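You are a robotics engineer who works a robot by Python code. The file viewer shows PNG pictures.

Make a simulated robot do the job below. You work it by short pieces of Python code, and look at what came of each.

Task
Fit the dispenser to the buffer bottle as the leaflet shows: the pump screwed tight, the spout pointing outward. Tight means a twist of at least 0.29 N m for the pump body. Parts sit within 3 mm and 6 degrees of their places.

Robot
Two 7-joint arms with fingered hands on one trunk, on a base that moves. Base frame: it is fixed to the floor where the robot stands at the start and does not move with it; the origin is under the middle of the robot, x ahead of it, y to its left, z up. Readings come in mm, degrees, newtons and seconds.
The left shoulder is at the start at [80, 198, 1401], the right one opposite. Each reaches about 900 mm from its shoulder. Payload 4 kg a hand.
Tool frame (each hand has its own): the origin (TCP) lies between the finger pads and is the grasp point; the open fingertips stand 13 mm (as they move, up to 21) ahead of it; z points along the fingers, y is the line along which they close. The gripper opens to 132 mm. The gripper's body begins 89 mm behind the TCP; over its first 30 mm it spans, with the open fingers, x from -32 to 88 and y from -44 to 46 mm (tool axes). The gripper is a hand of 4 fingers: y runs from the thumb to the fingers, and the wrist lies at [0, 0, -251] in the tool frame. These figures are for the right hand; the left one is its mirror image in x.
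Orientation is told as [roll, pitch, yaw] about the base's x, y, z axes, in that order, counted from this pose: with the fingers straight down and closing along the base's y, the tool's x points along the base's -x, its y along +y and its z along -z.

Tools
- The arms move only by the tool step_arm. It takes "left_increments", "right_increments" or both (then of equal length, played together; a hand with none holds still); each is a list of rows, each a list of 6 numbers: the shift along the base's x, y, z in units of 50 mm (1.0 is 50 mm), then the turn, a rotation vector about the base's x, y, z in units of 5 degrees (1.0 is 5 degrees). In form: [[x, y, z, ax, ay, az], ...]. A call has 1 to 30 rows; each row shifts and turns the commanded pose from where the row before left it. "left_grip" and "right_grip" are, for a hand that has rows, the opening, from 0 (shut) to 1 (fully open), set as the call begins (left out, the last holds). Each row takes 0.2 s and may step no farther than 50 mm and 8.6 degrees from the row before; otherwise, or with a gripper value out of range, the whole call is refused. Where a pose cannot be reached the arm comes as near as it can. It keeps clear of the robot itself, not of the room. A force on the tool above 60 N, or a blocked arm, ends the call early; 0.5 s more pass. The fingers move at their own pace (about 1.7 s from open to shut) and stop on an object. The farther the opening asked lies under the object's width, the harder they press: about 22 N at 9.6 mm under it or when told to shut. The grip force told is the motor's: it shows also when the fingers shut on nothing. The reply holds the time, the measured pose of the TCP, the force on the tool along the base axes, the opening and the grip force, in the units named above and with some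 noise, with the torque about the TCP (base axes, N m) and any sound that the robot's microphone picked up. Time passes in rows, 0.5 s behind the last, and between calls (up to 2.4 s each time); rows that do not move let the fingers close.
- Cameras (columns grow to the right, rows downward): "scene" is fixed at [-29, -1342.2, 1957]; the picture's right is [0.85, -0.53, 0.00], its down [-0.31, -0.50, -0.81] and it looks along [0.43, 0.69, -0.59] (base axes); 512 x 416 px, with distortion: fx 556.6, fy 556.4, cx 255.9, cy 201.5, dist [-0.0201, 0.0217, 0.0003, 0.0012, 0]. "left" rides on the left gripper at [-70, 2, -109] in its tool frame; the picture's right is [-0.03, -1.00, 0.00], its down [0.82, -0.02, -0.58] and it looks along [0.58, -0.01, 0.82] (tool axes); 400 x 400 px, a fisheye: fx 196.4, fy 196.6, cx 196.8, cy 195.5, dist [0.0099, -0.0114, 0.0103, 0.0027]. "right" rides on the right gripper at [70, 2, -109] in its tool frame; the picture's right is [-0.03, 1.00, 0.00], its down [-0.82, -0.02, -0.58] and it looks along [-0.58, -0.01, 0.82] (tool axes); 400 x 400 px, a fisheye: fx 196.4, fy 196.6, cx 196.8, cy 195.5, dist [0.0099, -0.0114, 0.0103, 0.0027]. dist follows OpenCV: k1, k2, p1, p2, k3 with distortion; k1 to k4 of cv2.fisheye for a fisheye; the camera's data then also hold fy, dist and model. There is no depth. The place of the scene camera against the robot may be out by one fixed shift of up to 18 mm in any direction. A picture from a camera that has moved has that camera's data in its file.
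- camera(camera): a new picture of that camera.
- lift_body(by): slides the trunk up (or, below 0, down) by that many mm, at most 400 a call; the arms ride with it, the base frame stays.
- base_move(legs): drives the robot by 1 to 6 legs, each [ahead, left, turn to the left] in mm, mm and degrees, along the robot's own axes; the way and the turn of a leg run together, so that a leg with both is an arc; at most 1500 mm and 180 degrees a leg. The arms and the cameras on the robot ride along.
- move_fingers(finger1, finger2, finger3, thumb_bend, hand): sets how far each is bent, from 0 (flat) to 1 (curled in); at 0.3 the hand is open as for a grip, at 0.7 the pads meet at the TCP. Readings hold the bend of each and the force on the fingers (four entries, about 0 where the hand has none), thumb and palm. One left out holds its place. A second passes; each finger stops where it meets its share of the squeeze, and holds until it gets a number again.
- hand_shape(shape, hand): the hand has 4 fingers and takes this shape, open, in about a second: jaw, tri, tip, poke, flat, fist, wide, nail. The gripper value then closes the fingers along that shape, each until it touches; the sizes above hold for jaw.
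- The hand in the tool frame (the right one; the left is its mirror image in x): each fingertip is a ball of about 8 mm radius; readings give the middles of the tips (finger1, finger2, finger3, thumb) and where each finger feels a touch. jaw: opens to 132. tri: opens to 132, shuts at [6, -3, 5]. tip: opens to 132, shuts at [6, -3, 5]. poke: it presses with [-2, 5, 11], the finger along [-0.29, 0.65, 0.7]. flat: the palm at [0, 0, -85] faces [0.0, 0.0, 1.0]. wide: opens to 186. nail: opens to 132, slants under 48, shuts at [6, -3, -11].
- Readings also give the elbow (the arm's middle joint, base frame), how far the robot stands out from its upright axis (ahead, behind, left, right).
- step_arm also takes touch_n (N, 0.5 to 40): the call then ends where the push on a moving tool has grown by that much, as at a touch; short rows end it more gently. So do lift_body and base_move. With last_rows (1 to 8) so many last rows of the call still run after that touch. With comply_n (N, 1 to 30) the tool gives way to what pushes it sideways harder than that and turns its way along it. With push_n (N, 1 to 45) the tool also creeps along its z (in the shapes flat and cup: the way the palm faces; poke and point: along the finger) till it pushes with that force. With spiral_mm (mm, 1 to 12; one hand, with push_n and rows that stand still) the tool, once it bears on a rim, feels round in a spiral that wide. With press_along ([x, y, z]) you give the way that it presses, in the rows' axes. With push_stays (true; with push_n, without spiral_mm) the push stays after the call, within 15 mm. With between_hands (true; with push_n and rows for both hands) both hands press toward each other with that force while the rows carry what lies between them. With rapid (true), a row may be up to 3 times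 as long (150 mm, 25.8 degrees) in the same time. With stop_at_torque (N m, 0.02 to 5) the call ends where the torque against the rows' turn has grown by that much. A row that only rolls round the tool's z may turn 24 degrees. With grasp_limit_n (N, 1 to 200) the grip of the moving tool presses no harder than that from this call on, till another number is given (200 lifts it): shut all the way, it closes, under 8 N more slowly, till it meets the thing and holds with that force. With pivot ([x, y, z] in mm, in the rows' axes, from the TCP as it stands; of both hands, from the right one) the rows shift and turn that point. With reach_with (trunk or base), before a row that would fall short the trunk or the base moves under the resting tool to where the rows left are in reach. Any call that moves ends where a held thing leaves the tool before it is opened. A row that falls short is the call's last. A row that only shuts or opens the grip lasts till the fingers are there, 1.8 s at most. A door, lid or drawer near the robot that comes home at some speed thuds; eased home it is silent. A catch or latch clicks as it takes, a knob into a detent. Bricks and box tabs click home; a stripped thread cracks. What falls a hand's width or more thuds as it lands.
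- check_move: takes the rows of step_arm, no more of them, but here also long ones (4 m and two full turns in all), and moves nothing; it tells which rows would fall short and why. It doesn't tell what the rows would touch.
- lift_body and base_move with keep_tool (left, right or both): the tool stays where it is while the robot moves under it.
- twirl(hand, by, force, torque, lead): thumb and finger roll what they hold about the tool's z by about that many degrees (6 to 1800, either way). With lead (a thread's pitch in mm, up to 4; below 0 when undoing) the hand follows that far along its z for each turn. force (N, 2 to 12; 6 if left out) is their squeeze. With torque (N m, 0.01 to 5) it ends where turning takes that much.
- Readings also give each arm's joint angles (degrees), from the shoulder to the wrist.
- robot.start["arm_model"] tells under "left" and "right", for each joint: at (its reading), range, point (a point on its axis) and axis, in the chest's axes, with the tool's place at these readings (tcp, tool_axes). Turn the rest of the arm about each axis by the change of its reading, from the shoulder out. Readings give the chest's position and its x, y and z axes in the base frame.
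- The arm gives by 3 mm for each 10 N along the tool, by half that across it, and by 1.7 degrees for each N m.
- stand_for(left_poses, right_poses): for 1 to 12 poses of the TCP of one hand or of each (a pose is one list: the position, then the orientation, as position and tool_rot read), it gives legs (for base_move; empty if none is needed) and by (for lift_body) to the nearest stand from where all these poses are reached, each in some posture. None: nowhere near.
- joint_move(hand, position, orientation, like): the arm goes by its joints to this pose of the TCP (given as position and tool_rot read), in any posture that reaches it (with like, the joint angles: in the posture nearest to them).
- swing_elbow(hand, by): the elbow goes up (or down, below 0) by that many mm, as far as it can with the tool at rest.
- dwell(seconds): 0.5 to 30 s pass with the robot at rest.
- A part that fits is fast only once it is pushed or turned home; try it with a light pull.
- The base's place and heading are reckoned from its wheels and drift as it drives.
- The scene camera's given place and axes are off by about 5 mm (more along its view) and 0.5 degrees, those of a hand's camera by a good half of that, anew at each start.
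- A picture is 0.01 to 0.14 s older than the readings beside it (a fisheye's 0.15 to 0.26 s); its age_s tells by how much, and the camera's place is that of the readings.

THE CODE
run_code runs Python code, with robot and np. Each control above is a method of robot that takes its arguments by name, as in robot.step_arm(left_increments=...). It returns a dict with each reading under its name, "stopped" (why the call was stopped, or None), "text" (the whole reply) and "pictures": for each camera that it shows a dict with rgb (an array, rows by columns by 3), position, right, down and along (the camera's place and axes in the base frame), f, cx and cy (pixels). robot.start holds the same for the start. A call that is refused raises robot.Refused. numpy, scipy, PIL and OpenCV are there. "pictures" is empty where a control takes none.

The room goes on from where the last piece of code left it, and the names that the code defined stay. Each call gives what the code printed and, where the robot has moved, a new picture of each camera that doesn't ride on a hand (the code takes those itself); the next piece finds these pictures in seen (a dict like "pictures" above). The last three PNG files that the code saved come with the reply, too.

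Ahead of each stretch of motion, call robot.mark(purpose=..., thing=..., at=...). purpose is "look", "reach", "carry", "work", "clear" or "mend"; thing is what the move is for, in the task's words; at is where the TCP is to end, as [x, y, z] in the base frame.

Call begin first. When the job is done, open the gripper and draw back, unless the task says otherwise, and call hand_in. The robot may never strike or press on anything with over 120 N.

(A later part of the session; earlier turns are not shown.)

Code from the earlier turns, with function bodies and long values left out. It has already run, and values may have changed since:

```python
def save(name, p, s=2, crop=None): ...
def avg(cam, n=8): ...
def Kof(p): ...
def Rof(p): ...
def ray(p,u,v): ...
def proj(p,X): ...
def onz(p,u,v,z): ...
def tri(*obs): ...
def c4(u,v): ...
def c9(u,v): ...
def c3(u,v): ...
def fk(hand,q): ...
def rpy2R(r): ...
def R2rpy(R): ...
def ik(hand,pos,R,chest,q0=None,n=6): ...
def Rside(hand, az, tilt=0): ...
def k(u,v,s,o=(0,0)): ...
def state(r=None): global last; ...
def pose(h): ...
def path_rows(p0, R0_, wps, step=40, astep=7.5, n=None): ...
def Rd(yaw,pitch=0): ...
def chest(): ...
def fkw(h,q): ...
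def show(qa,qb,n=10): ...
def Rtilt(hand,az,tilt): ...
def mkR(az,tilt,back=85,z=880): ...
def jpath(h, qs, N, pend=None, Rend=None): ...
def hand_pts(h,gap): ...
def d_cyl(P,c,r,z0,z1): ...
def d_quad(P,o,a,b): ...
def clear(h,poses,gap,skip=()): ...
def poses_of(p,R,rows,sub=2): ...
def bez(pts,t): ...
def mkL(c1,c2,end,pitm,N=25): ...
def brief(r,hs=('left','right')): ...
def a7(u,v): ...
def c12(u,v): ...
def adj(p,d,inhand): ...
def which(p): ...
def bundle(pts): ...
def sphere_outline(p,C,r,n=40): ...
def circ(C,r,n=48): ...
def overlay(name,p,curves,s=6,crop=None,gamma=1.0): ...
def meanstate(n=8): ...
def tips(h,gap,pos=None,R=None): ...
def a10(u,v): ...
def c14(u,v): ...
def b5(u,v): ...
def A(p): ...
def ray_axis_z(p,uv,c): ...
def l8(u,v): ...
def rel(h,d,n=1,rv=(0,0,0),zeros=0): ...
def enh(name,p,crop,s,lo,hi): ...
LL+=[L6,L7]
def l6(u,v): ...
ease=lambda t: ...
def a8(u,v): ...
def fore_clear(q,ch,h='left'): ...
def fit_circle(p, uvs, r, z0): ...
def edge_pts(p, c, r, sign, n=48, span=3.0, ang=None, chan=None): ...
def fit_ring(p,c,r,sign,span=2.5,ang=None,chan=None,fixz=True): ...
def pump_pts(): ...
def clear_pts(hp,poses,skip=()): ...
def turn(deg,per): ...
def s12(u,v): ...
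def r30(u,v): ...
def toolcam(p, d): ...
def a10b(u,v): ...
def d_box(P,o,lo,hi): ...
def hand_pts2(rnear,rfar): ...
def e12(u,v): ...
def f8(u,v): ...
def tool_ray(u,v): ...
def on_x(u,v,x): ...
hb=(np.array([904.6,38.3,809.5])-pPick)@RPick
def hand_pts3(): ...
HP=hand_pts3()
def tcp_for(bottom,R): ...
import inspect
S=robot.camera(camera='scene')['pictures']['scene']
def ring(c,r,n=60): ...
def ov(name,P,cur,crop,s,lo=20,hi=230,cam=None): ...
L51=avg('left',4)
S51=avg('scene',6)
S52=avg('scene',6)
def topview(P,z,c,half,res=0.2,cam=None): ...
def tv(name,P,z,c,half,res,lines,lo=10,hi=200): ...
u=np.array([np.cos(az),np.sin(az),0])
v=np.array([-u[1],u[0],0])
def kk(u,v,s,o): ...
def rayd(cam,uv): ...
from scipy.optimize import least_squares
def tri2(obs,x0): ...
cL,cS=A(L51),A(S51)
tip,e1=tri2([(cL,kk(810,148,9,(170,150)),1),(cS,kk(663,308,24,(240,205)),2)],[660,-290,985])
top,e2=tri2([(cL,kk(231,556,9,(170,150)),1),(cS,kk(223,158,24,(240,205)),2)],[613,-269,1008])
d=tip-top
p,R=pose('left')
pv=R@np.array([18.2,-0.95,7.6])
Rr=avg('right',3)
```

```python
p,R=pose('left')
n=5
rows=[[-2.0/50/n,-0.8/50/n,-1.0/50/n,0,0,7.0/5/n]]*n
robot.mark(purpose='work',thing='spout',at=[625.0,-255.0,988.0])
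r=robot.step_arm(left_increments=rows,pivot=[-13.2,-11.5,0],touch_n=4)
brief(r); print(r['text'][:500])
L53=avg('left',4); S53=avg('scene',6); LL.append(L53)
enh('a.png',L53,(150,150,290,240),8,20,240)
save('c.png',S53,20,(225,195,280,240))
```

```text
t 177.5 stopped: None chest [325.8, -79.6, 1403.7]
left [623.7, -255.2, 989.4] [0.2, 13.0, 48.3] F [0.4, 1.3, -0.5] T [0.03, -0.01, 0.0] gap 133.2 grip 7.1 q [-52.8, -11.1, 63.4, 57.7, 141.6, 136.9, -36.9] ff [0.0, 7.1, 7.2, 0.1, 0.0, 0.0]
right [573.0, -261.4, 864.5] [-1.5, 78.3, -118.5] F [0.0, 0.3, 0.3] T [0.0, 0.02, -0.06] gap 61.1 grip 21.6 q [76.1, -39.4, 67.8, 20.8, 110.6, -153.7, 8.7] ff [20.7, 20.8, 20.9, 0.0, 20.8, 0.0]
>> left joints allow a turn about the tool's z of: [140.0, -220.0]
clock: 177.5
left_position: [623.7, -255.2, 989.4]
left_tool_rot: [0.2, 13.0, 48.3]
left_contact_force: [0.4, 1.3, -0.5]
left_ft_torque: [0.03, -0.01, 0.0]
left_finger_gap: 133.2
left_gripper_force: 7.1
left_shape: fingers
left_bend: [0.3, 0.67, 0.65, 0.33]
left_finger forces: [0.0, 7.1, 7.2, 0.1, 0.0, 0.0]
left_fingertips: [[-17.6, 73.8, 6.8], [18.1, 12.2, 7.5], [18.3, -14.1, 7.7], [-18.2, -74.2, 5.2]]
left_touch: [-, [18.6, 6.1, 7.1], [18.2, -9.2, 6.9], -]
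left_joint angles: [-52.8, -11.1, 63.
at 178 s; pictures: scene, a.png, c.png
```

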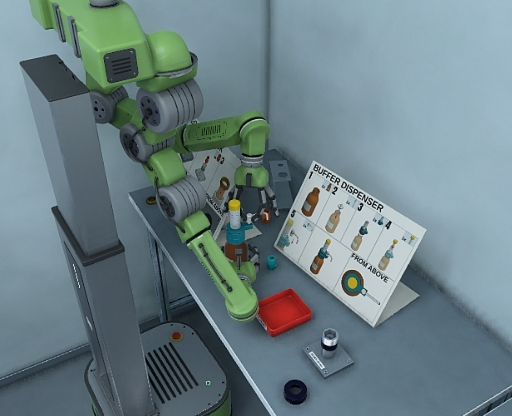

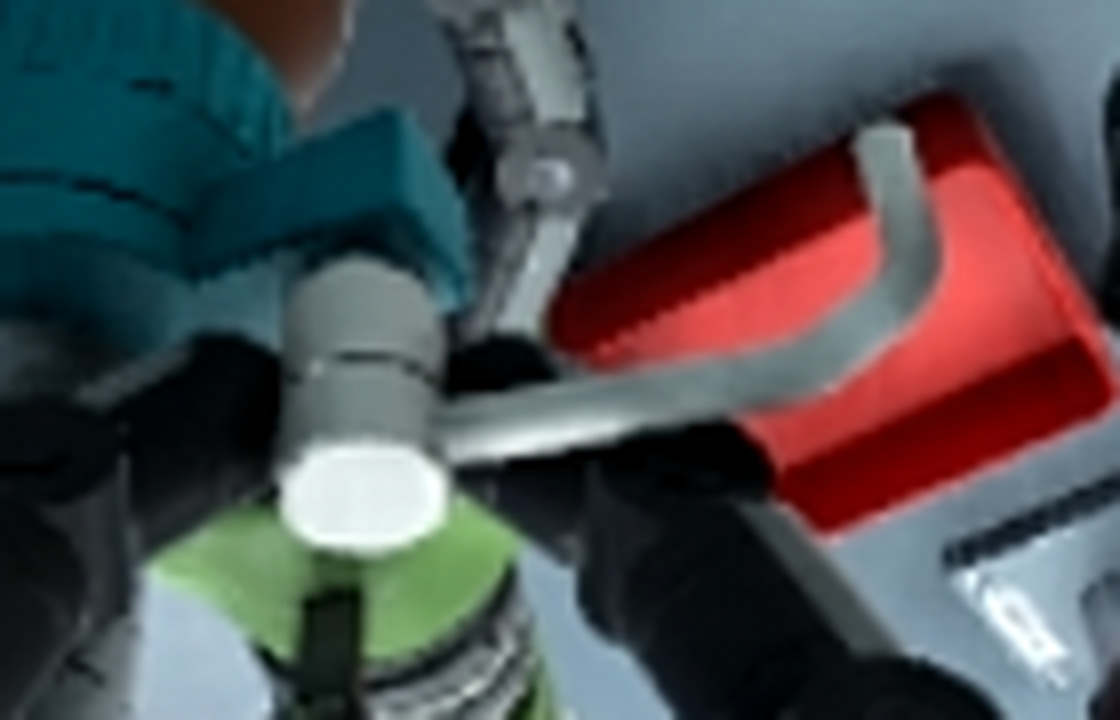

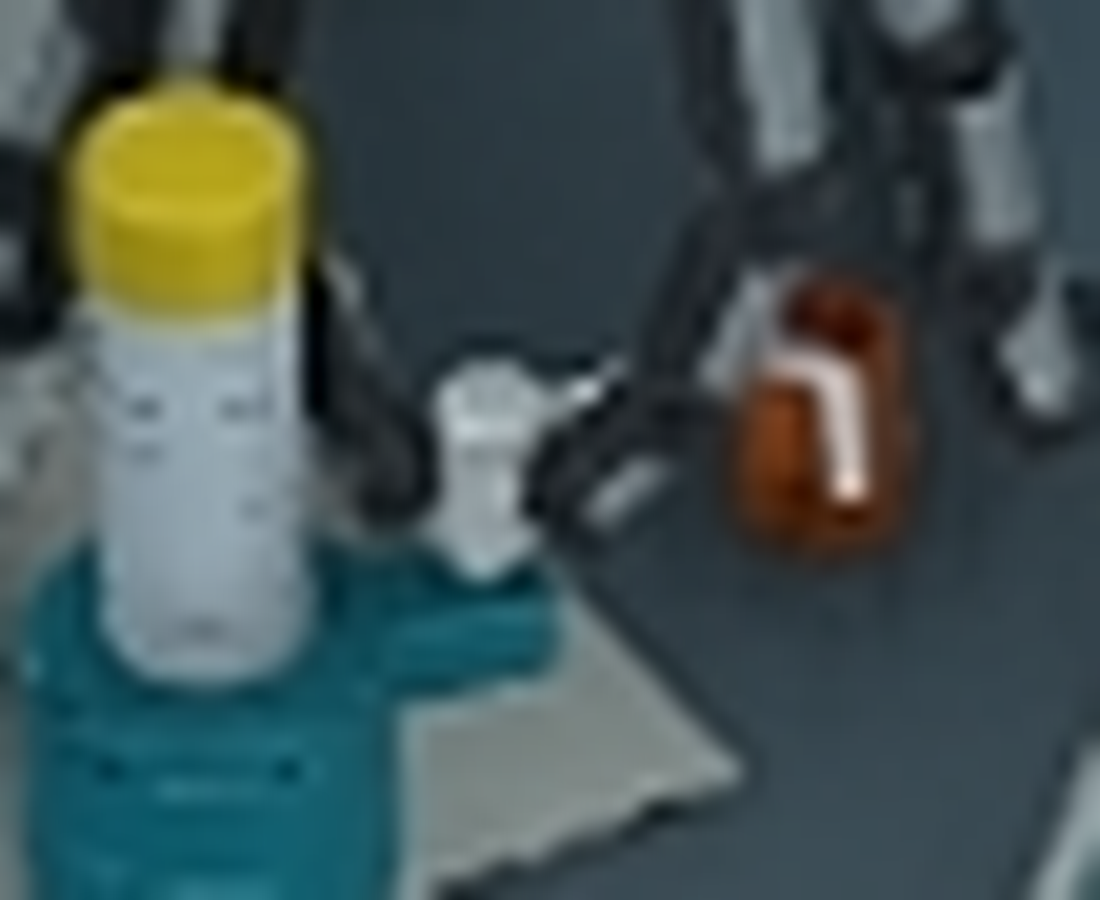

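```python
cL,cS=A(L53),A(S53)
tip,e1=tri2([(cL,kk(882,142,8,(150,150)),1),(cS,kk(850,492,20,(225,195)),2)],[660,-290,985])
top,e2=tri2([(cL,kk(364,495,8,(150,150)),1),(cS,kk(490,392,20,(225,195)),2)],[613,-269,1008])
print(tip,e1,top,e2); d=tip-top; print(d,np.degrees(np.arctan2(d[1],d[0])),np.hypot(*d[:2]))
p,R=pose('left'); print(p+R@hb)
```

```text
[ 663.29 -285.18  969.61] [ 0.26 -0.02 -0.48  0.11] [ 613.74 -267.55  997.39] [ 0.23 -0.03 -0.45 -0.06]
[ 49.56 -17.63 -27.79] -19.583395351000117 52.60035372329395
[ 611.95 -268.72  971.63]
at 178 s; pictures: none, as the robot has not moved
```

```python
p,R=pose('left')
b=np.array([np.cos(np.radians(50)),np.sin(np.radians(50)),0])
n=4
rv=np.array([0,0,4.8])+2.0*b
pv=np.array([-17.5*np.cos(np.radians(48.3)),-17.5*np.sin(np.radians(48.3)),-4])
from scipy.spatial.transform import Rotation as Rot
Q=Rot.from_rotvec(np.radians(rv)).as_matrix()
pn=p+pv-Q@pv+[0.3,0.5,-6]; Rn=Q@R
W=pn+HP[:,:3]@Rn.T; rr=np.hypot(W[:,0]-573.3,W[:,1]+258.8)-HP[:,3]
print(rr[W[:,2]<1031].min()-14.5, clear_pts(HP,[(pn,Rn)])['decap'])
rows=[list(np.r_[np.array([0.5,0.7,-1.0])/50/n,rv/5/n])]*n
robot.mark(purpose='work',thing='spout',at=[float(x) for x in pn+[0,0,5]])
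r=robot.step_arm(left_increments=rows,pivot=pv.tolist(),touch_n=4)
brief(r); print(r['text'][:500])
L54=avg('left',4); S54=avg('scene',6); LL.append(L54)
enh('a.png',L54,(150,150,290,240),8,20,240)
save('c.png',S54,20,(225,195,280,240))
```

```text
-3.5726111188505563 (6, 0)
t 178.6 stopped: None chest [325.9, -79.7, 1403.7]
left [623.3, -255.3, 988.8] [2.1, 12.8, 53.1] F [0.2, 1.0, 1.8] T [-0.07, 0.02, -0.12] gap 133.2 grip 9.0 q [-52.7, -10.5, 63.0, 57.5, 140.9, 138.1, -33.2] ff [0.1, 10.4, 7.2, 0.0, 0.0, 0.0]
right [573.1, -261.6, 864.5] [-1.8, 78.3, -118.9] F [-1.3, -1.2, -0.3] T [0.04, 0.04, 0.05] gap 61.1 grip 21.7 q [76.1, -39.3, 67.8, 20.6, 110.7, -153.8, 8.8] ff [20.8, 20.7, 20.9, 0.1, 20.8, 0.0]
>> left joints allow a turn about the tool's z of: [150.0, -220.0]
clock: 178.6
left_position: [623.3, -255.3, 988.8]
left_tool_rot: [2.1, 12.8, 53.1]
left_contact_force: [0.2, 1.0, 1.8]
left_ft_torque: [-0.07, 0.02, -0.12]
left_finger_gap: 133.2
left_gripper_force: 9.0
left_shape: fingers
left_bend: [0.3, 0.67, 0.65, 0.33]
left_finger forces: [0.1, 10.4, 7.2, 0.0, 0.0, 0.0]
left_fingertips: [[-17.6, 73.8, 6.8], [18.1, 12.2, 7.5], [18.3, -14.1, 7.7], [-18.2, -74.2, 5.2]]
left_touch: [-, [18.2, 5.6, 6.0], [18.8, -8.5, 7.4], -]
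left_joint angles: [-52.7, -10.5, 6
at 179 s; pictures: scene, a.png, c.png
```

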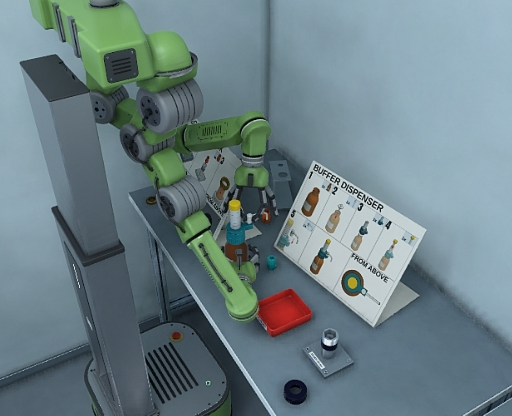

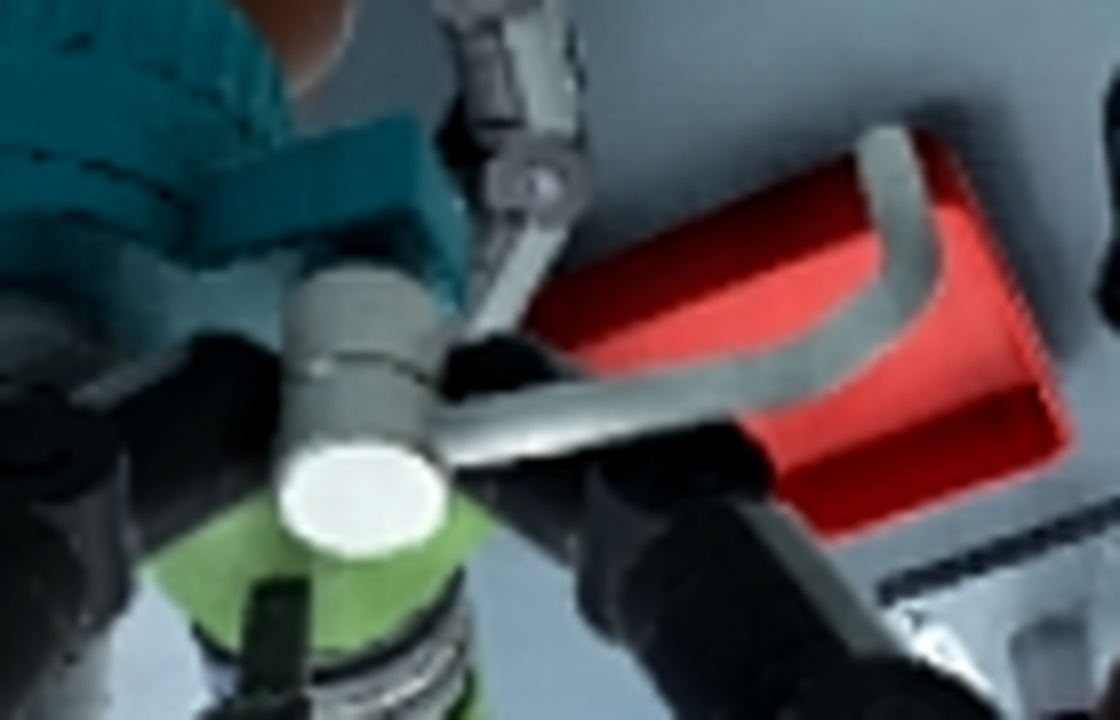

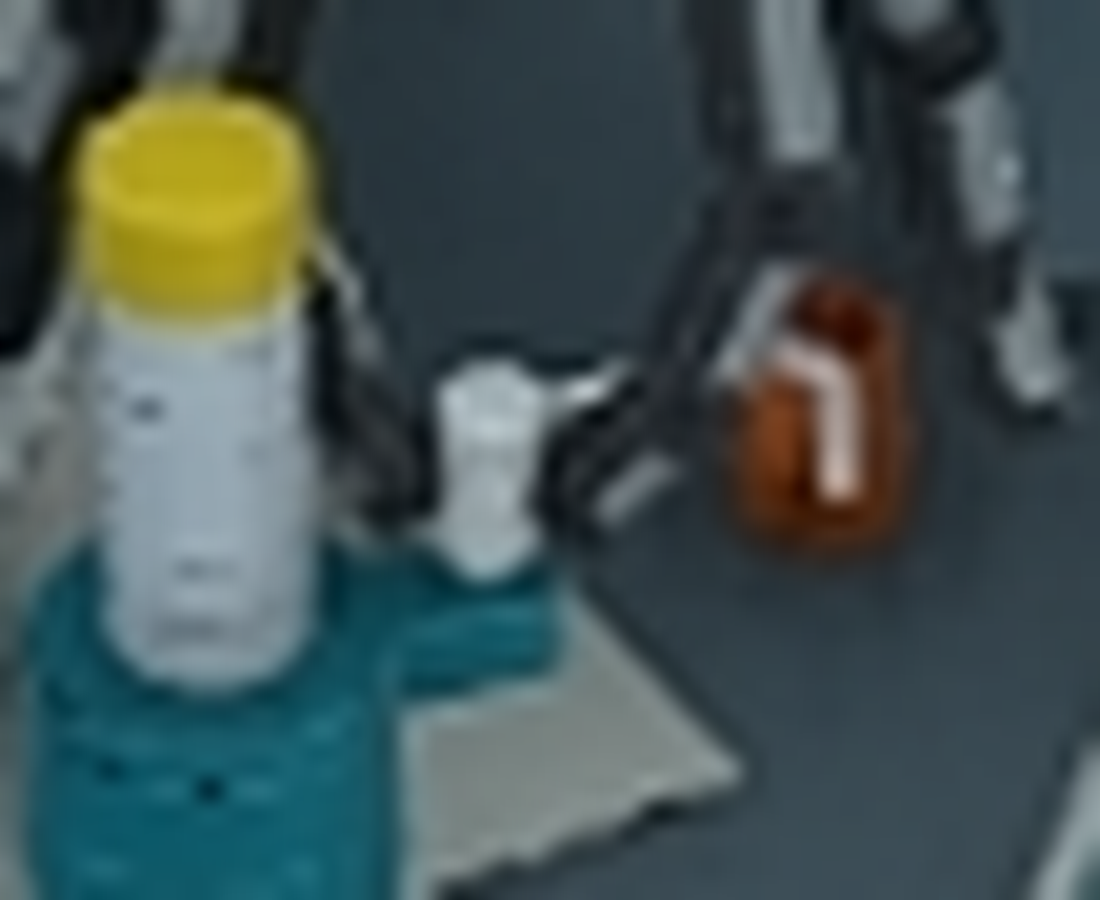

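```python
cL,cS=A(L54),A(S54)
tip,e1=tri2([(cL,kk(884,146,8,(150,150)),1),(cS,kk(839,491,20,(225,195)),2)],[660,-290,985])
top,e2=tri2([(cL,kk(362,499,8,(150,150)),1),(cS,kk(492,393,20,(225,195)),2)],[613,-269,1008])
print(tip,e1,top,e2); d=tip-top; print(d,np.degrees(np.arctan2(d[1],d[0])),np.hypot(*d[:2]))
# boss direction seen in the same picture
ax=np.array([573.3,-258.8,967.5])
lines=[[ax+u*t+v*o for t in np.arange(20,52,1)] for o in (-8,0,8)]+[ring(ax,14.5),ring(ax,27)]
tv('a.png',L54,967.5,(590,-262),(50,35),0.1,lines,0,150)
```

```text
[ 664.71 -282.1   967.48] [-0.15 -0.    0.27 -0.07] [ 614.56 -268.3   997.24] [-0.06  0.    0.13  0.01]
[ 50.15 -13.8  -29.76] -15.386845746382395 52.01243880802274
at 179 s; pictures: a.png
```

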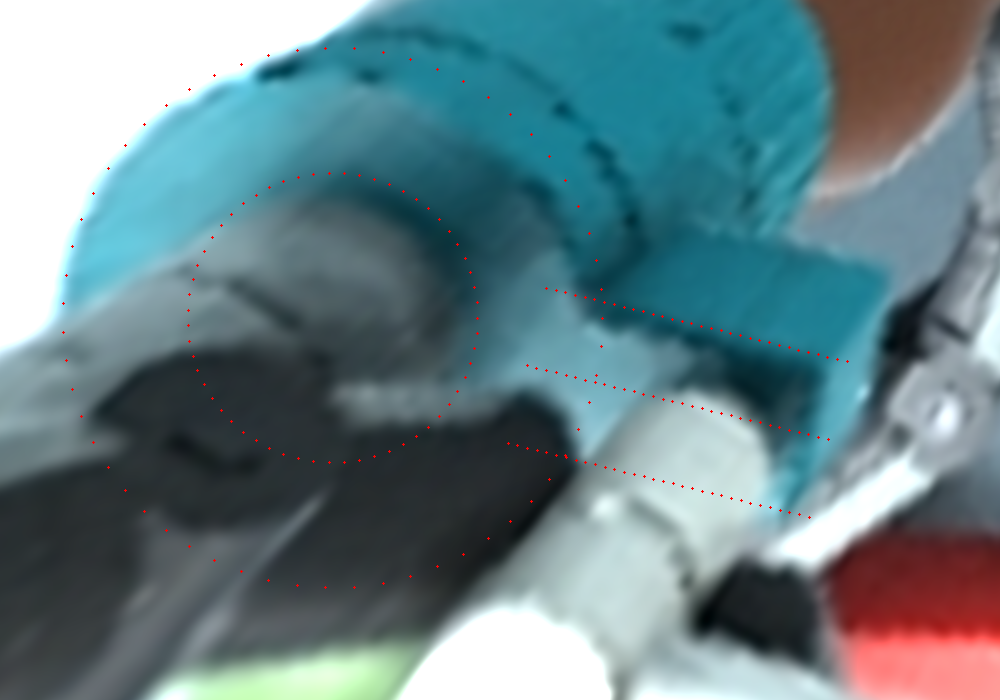

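```python
p,R=pose('left')
robot.mark(purpose='work',thing='spout',at=[float(x) for x in p+[0,0,-8]])
r=robot.step_arm(left_increments=[[0,0,-1.5/50,0,0,0]]*6,touch_n=9)
brief(r); print(r['text'][:600])
L55=avg('left',4); S55=avg('scene',6); LL.append(L55)
enh('a.png',L55,(150,150,290,240),8,10,220)
save('c.png',S55,20,(225,195,280,240))
R55=avg('right',3); enh('b.png',R55,(230,0,330,70),10,10,240)
```

```text
t 180.1 stopped: None chest [325.3, -79.4, 1401.7]
left [624.6, -254.5, 981.3] [2.2, 13.1, 53.0] F [-1.5, -0.4, 8.1] T [-0.12, 0.2, -0.1] gap 133.2 grip 11.0 q [-52.4, -10.3, 61.7, 57.7, 142.2, 136.9, -32.8] ff [0.1, 13.6, 7.9, 0.0, 0.0, 0.1]
right [572.0, -262.4, 864.1] [-1.8, 78.3, -118.5] F [-0.4, 0.0, 0.5] T [0.04, 0.09, 0.11] gap 61.1 grip 22.0 q [75.9, -39.3, 67.7, 20.7, 110.6, -153.7, 8.8] ff [21.0, 20.8, 20.8, 0.0, 20.7, 0.0]
>> left joints allow a turn about the tool's z of: [150.0, -220.0]
>> heard: snap
clock: 180.1
left_position: [624.6, -254.5, 981.3]
left_tool_rot: [2.2, 13.1, 53.0]
left_contact_force: [-1.5, -0.4, 8.1]
left_ft_torque: [-0.12, 0.2, -0.1]
left_finger_gap: 133.2
left_gripper_force: 11.0
left_shape: fingers
left_bend: [0.3, 0.67, 0.66, 0.33]
left_finger forces: [0.1, 13.6, 7.9, 0.0, 0.0, 0.1]
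left_fingertips: [[-17.6, 73.8, 6.8], [18.1, 12.2, 7.5], [18.3, -14.1, 7.7], [-18.2, -74.2, 5.2]]
left_touch: [-, [18.1, 6.9, 7.0], [17.5, -8.9, 6.7], -]
left_joint angles: [-52.4, -10.3, 61.7, 57.7, 142.2, 136.9, -32.8]
left_elbow: [481.2, 23.9, 1160.5]
right_position: [572.0, -262.4, 8
at 180 s; pictures: scene, a.png, c.png, b.png
```

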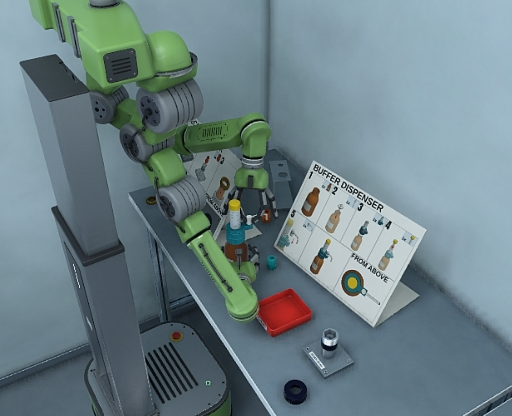

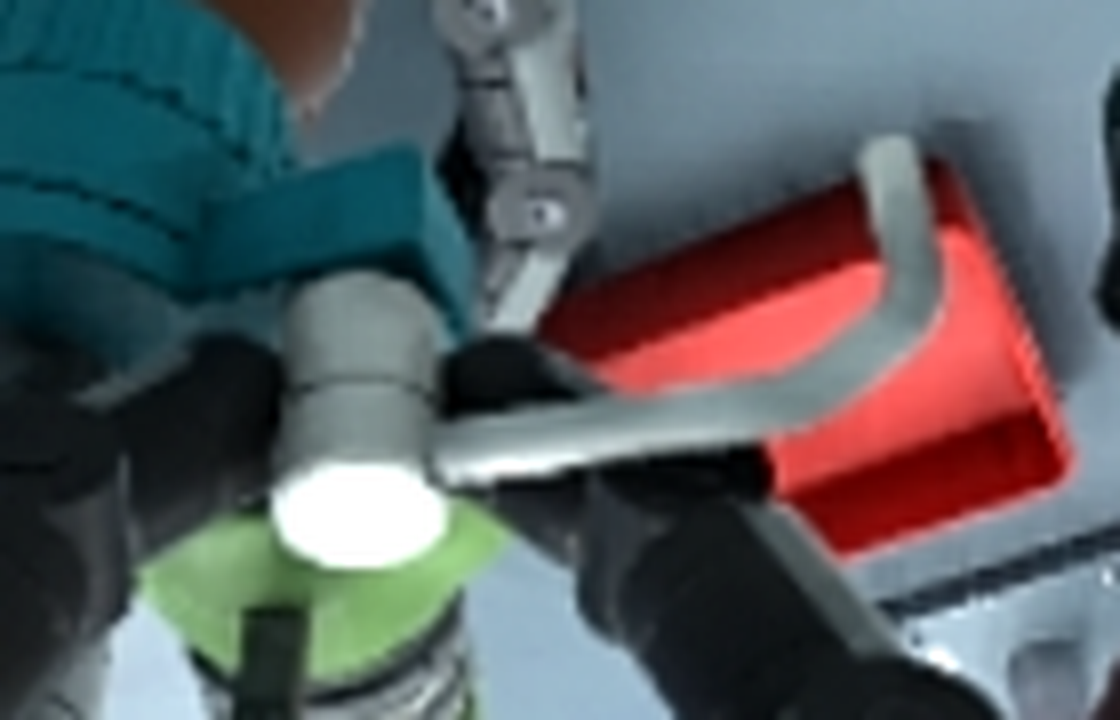

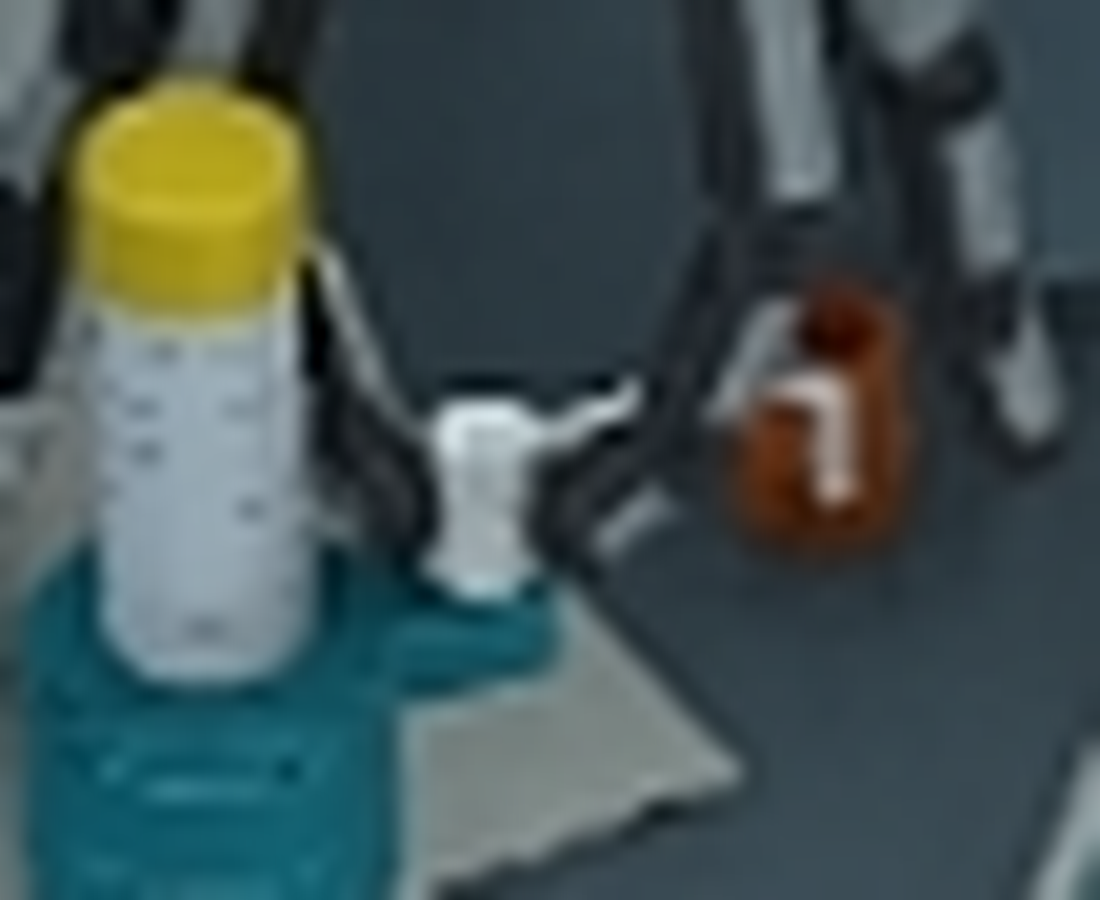

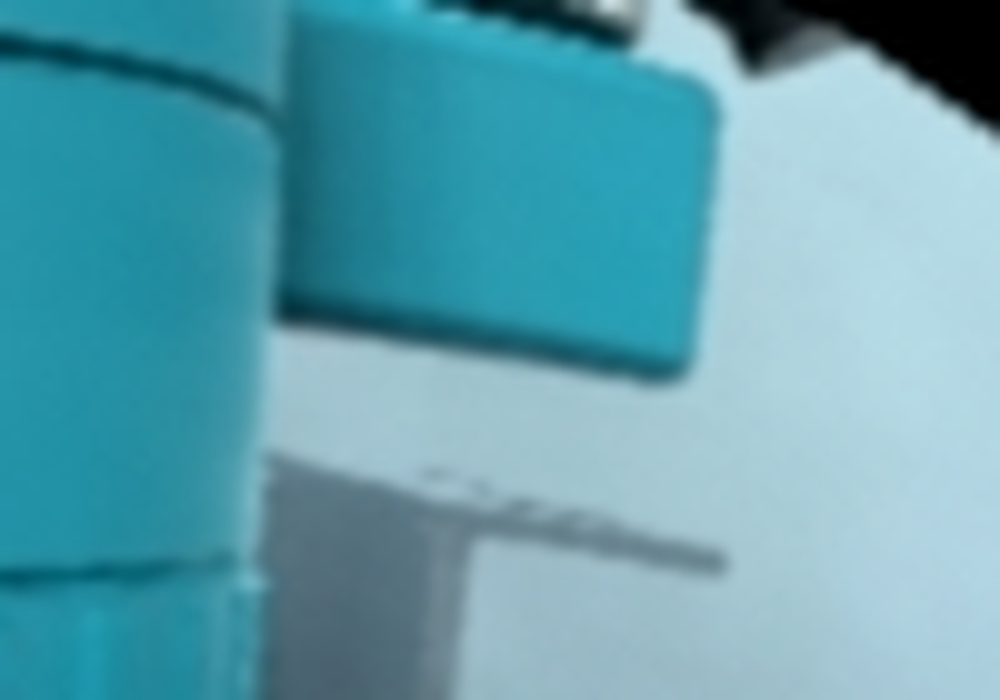

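```python
cL,cS=A(L55),A(S55)
tip,e1=tri2([(cL,kk(890,155,8,(150,150)),1),(cS,kk(836,494,20,(225,195)),2)],[660,-290,985])
top,e2=tri2([(cL,kk(360,515,8,(150,150)),1),(cS,kk(486,428,20,(225,195)),2)],[613,-269,1008])
print(tip,e1,top,e2); d=tip-top; print(d,np.degrees(np.arctan2(d[1],d[0])),np.hypot(*d[:2]))
ax=np.array([573.3,-258.8,967.5])
lines=[[ax+u*t+v*o for t in np.arange(20,52,1)] for o in (-8,0,8)]+[ring(ax,14.5),ring(ax,27),ring(ax+u*41,7.75)]
tv('a.png',L55,967.5,(590,-262),(50,35),0.1,lines,0,150)
R55b=avg('right',4); enh('b.png',R55b,(220,0,340,50),9,0,200)
print(r['text'])
```

```text
[ 665.52 -279.74  964.95] [-0.08 -0.    0.14 -0.04] [ 613.51 -268.89  991.74] [-0.19  0.01  0.37  0.03]
[ 52.02 -10.85 -26.79] -11.777151861450822 53.13514873590117
clock: 180.1
left_position: [624.6, -254.5, 981.3]
left_tool_rot: [2.2, 13.1, 53.0]
left_contact_force: [-1.5, -0.4, 8.1]
left_ft_torque: [-0.12, 0.2, -0.1]
left_finger_gap: 133.2
left_gripper_force: 11.0
left_shape: fingers
left_bend: [0.3, 0.67, 0.66, 0.33]
left_finger forces: [0.1, 13.6, 7.9, 0.0, 0.0, 0.1]
left_fingertips: [[-17.6, 73.8, 6.8], [18.1, 12.2, 7.5], [18.3, -14.1, 7.7], [-18.2, -74.2, 5.2]]
left_touch: [-, [18.1, 6.9, 7.0], [17.5, -8.9, 6.7], -]
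left_joint angles: [-52.4, -10.3, 61.7, 57.7, 142.2, 136.9, -32.8]
left_elbow: [481.2, 23.9, 1160.5]
right_position: [572.0, -262.4, 864.1]
right_tool_rot: [-1.8, 78.3, -118.5]
right_contact_force: [-0.4, 0.0, 0.5]
right_ft_torque: [0.04, 0.09, 0.11]
right_finger_gap: 61.1
right_gripper_force: 22.0
right_shape: jaw
right_bend: [0.52, 0.52, 0.52, 0.51]
right_finger forces: [21.0, 20.8, 20.8, 0.0, 20.7, 0.0]
right_fingertips: [[18.5, 38.3, 4.6], [-18.1, 37.8, 5.3], [-17.5, -39.8, 4.1], [17.8, -38.9, 4.6]]
right_touch: [[17.5, 32.7, 5.2], [-17.9, 34.1, 5.0], [-17.6, -33.7, 4.1], [18.2, -34.6, 5.7]]
right_joint angles: [75.9, -39.3, 67.7, 20.7, 110.6, -153.7, 8.8]
right_elbow: [406.7, -280.9, 1139.9]
left joints allow a turn about the tool's z of: [150.0, -220.0]
trunk travel left (down, up): [-812.0, 28.0]
robot x, y, heading: [323.8, -76.4, 0.7]
stands out: [396.0, 275.0, 307.0, 463.0]
chest position: [325.3, -79.4, 1401.7]
chest axes: [[1.0, 0.0098, -0.0006], [-0.0098, 1.0, 0.0008], [0.0006, -0.0008, 1.0]]
heard: snap
at 180 s; pictures: a.png, b.png
```

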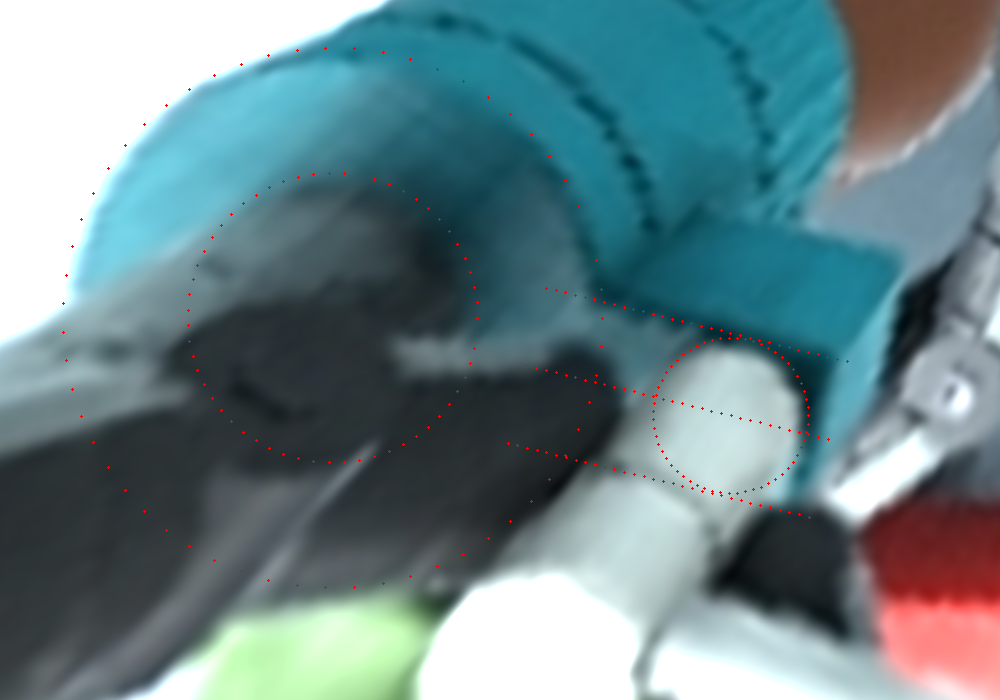

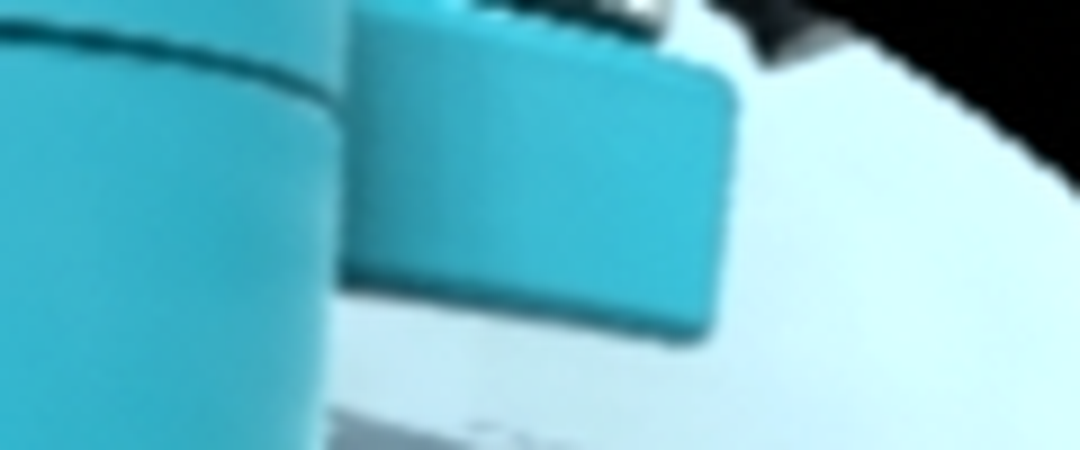

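```python
p,R=pose('left')
bb=np.array([np.cos(np.radians(53)),np.sin(np.radians(53)),0]); oo=np.array([bb[1],-bb[0],0]); zz=np.array([0,0,1.])
steps=[(2.0,0,2.5),(2.5,0,5),(2.0,0,9),(1.5,1,14),(1.5,4,19),(1,7,22),(0,8,22),(0,6,15),(0,2,6)]
rowsU=[list(np.r_[(a*bb+o*oo+z*zz)/50,0,0,0]) for a,o,z in steps]
ps=poses_of(p,R,rowsU)
top=np.array([613.5,-268.7,991.7])
for P_,R_ in ps:
    W=P_+HP[:,:3]@R_.T; rr=np.hypot(W[:,0]-573.3,W[:,1]+258.8)-HP[:,3]
    m1=W[:,2]<1031; m2=(W[:,2]>=1031-HP[:,3])&(W[:,2]<1053+HP[:,3])
    f2=P_+R_@np.array([18.1,12.2,7.5])
    dh=np.hypot(np.hypot(*(f2-top)[:2])-7.75,max(0,f2[2]-top[2]))
    print(np.round(P_,1),'barrel',round(rr[m1].min()-14.5,1) if m1.any() else None,'knob',round(rr[m2].min()-16.5,1) if m2.any() else None,'f2-head',round(dh,1),'decap',clear_pts(HP,[(P_,R_)])['decap'][0])
print(robot.check_move(left_increments=rowsU)['text'])
```

```text
[ 624.6 -254.5  981.3] barrel -2.3 knob -2.2 f2-head 4.5 decap 6
[ 625.2 -253.7  982.6] barrel -1.4 knob -1.2 f2-head 4.4 decap 5
[ 625.8 -252.9  983.8] barrel -0.4 knob -0.2 f2-head 4.4 decap 5
[ 626.6 -251.9  986.3] barrel 0.8 knob 0.0 f2-head 4.6 decap 5
[ 627.3 -250.9  988.8] barrel 2.0 knob 1.3 f2-head 4.8 decap 5
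[ 627.9 -250.1  993.3] barrel 2.9 knob 1.6 f2-head 5.1 decap 7
[ 628.5 -249.3  997.8] barrel 3.9 knob 2.1 f2-head 6.5 decap 10
[ 629.4 -249.  1004.8] barrel 4.7 knob 2.7 f2-head 11.7 decap 16
[ 630.2 -248.7 1011.8] barrel 5.7 knob 3.6 f2-head 18.2 decap 22
[ 632.3 -249.3 1021.3] barrel 9.8 knob 4.9 f2-head 27.2 decap 30
[ 634.3 -249.9 1030.8] barrel 15.9 knob 6.2 f2-head 36.5 decap 40
[ 637.4 -251.6 1041.8] barrel 111.8 knob 8.9 f2-head 47.4 decap 51
[ 640.5 -253.3 1052.8] barrel None knob 15.1 f2-head 58.4 decap 62
[ 643.7 -255.7 1063.8] barrel None knob 39.9 f2-head 69.4 decap 74
[ 646.9 -258.2 1074.8] barrel None knob None f2-head 80.5 decap 83
[ 649.3 -260.  1082.3] barrel None knob None f2-head 88.1 decap 86
[ 651.7 -261.8 1089.8] barrel None knob None f2-head 95.8 decap 88
[ 652.5 -262.4 1092.8] barrel None knob None f2-head 98.8 decap 89
[ 653.3 -263.  1095.8] barrel None knob None f2-head 101.9 decap 90
every row is in reach
left fingertips at the last pose, as now bent (base frame): [[602.0, -205.0, 1086.0], [630.0, -271.0, 1091.0], [651.0, -287.0, 1089.0], [720.0, -294.0, 1081.0]]
at 180 s; pictures: scene
```

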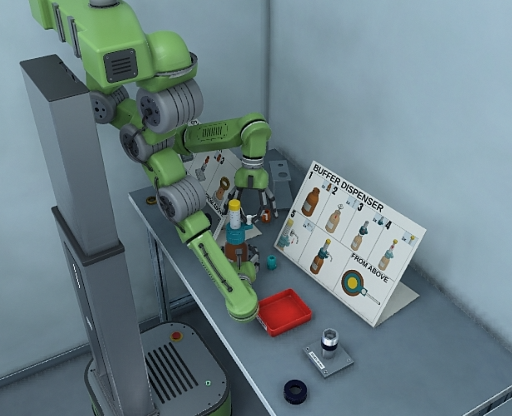

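```python
p,R=pose('left')
pv=R@np.array([18.1,12.2,7.5])
steps=[(2.0,0,2.5,-2),(3,0,5,-2.5),(2.5,0,9,-2),(1.5,1,14,-1.5),(1.0,4,19,0),(0,7,22,0),(0,8,22,0),(0,6,15,0),(0,2,6,0)]
rowsU=[list(np.r_[(a*bb+o*oo+z*zz)/50,0,0,w/5]) for a,o,z,w in steps]
c=p+pv; Rc=R.copy()
for row in rowsU:
    c=c+np.array(row[:3])*50; Rc=Rot.from_rotvec(np.radians(np.array(row[3:])*5)).as_matrix()@Rc
    P_=c-Rc@np.array([18.1,12.2,7.5]); R_=Rc
    W=P_+HP[:,:3]@R_.T; rr=np.hypot(W[:,0]-573.3,W[:,1]+258.8)-HP[:,3]
    m1=W[:,2]<1031; m2=(W[:,2]>=1031-HP[:,3])&(W[:,2]<1053+HP[:,3])
    dh=np.hypot(np.hypot(*(c-top)[:2])-7.75,max(0,c[2]-top[2]))
    th=P_+R_@np.array([-18.2,-74.2,5.2]); f3=P_+R_@np.array([18.2,-74.2,5.2])
    print(np.round(P_,1),'barrel',round(rr[m1].min()-14.5,1) if m1.any() else None,'knob',round(rr[m2].min()-16.5,1) if m2.any() else None,'f2-head',round(dh,1),'decap',clear_pts(HP,[(P_,R_)])['decap'][0],'tube',round(np.hypot(*(th-tip)[:2])),round(np.hypot(*(f3-tip)[:2])))
endU=P_
robot.mark(purpose='clear',thing='spout',at=[float(x) for x in endU])
r=robot.move_fingers(finger2=0.665,finger3=0.4,hand='left')
brief(r); print(r['text'][:520])
L56=avg('left',3); LL.append(L56); enh('a.png',L56,(150,150,290,240),8,10,220)
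```

```text
[ 626.1 -253.7  983.8] barrel 0.2 knob 0.7 f2-head 4.4 decap 7 tube 29 36
[ 628.2 -252.2  988.8] barrel 3.9 knob 3.8 f2-head 5.0 decap 10 tube 30 36
[ 629.9 -251.   997.8] barrel 6.8 knob 5.5 f2-head 6.8 decap 17 tube 31 37
[ 631.7 -251.  1011.8] barrel 8.9 knob 6.9 f2-head 18.3 decap 29 tube 32 38
[ 635.5 -252.6 1030.8] barrel 16.5 knob 9.5 f2-head 36.5 decap 46 tube 36 40
[ 641.1 -256.8 1052.8] barrel None knob 15.9 f2-head 58.4 decap 67 tube 43 45
[ 647.5 -261.6 1074.8] barrel None knob None f2-head 80.5 decap 75 tube 51 52
[ 652.3 -265.2 1089.8] barrel None knob None f2-head 95.8 decap 80 tube 57 57
[ 653.9 -266.4 1095.8] barrel None knob None f2-head 101.9 decap 82 tube 59 59
t 181.4 stopped: None chest [325.6, -79.6, 1401.8]
left [623.9, -252.9, 979.6] [2.1, 12.8, 53.1] F [1.2, 1.3, 3.7] T [-0.01, 0.07, -0.03] gap 132.9 grip 2.2 q [-52.6, -10.4, 61.5, 57.8, 142.0, 136.5, -32.4] ff [0.0, 3.9, 0.1, 0.0, 0.0, 0.0]
right [572.2, -262.1, 864.7] [-2.0, 78.3, -119.1] F [0.3, -2.3, 0.2] T [0.12, 0.14, -0.03] gap 61.2 grip 22.4 q [76.2, -39.3, 67.8, 20.5, 110.8, -153.8, 8.9] ff [21.5, 20.5, 21.0, 0.0, 19.8, 0.1]
clock: 181.4
left_position: [623.9, -252.9, 979.6]
left_tool_rot: [2.1, 12.8, 53.1]
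left_contact_force: [1.2, 1.3, 3.7]
left_mean force: [0.83, 0.28, 2.48]
left_ft_torque: [-0.01, 0.07, -0.03]
left_finger_gap: 132.9
left_gripper_force: 2.2
left_shape: fingers
left_bend: [0.3, 0.66, 0.42, 0.33]
left_finger forces: [0.0, 3.9, 0.1, 0.0, 0.0, 0.0]
left_fingertips: [[-17.6, 73.8, 6.8], [18.1, 13.6, 5.6], [18.1, -52.9, 9.6], [-18.2, -74.2, 5.2]]
left_touch: [-, [15.2, 11.6, 15.6], -, -]
left_joint angles: [-52.6, -10.4,
at 181 s; pictures: scene, a.png
```

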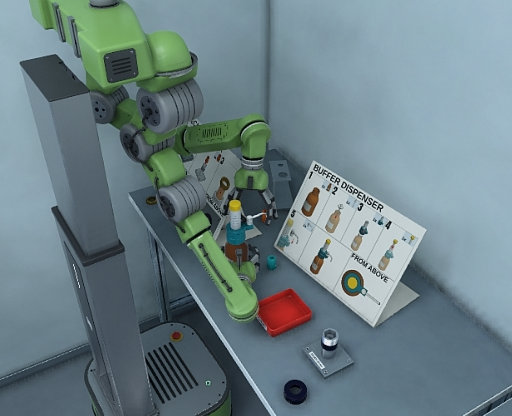

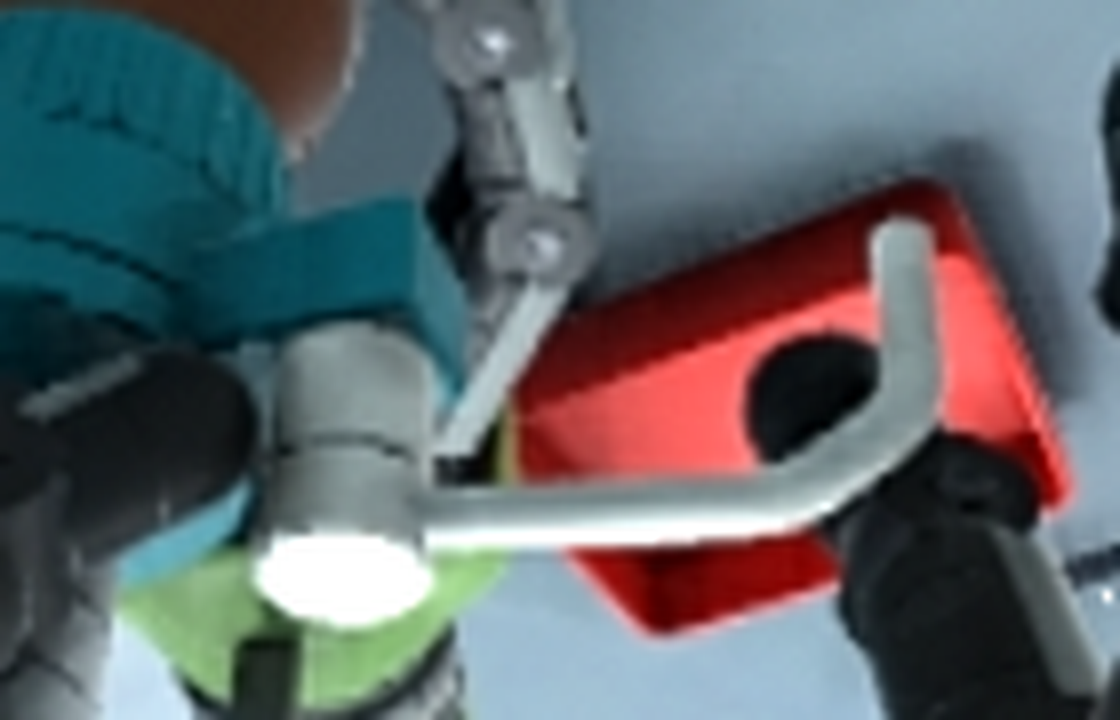

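```python
S56=avg('scene',6); L56=avg('left',4); LL.append(L56)
save('c.png',S56,20,(225,195,280,240)); enh('a.png',L56,(150,150,290,240),8,10,240)
lines=[[ax+u*t+v*o for t in np.arange(20,52,1)] for o in (-8,0,8)]+[ring(ax,14.5),ring(ax,27),ring(ax+u*41,7.75)]
tv('b.png',L56,967.5,(590,-262),(50,35),0.1,lines,0,150)
print(L56['position'],L55['position'])
```

```text
[ 681.3 -181.5 1069.8] [ 681.6 -181.4 1073.2]
at 181 s; pictures: c.png, a.png, b.png
```

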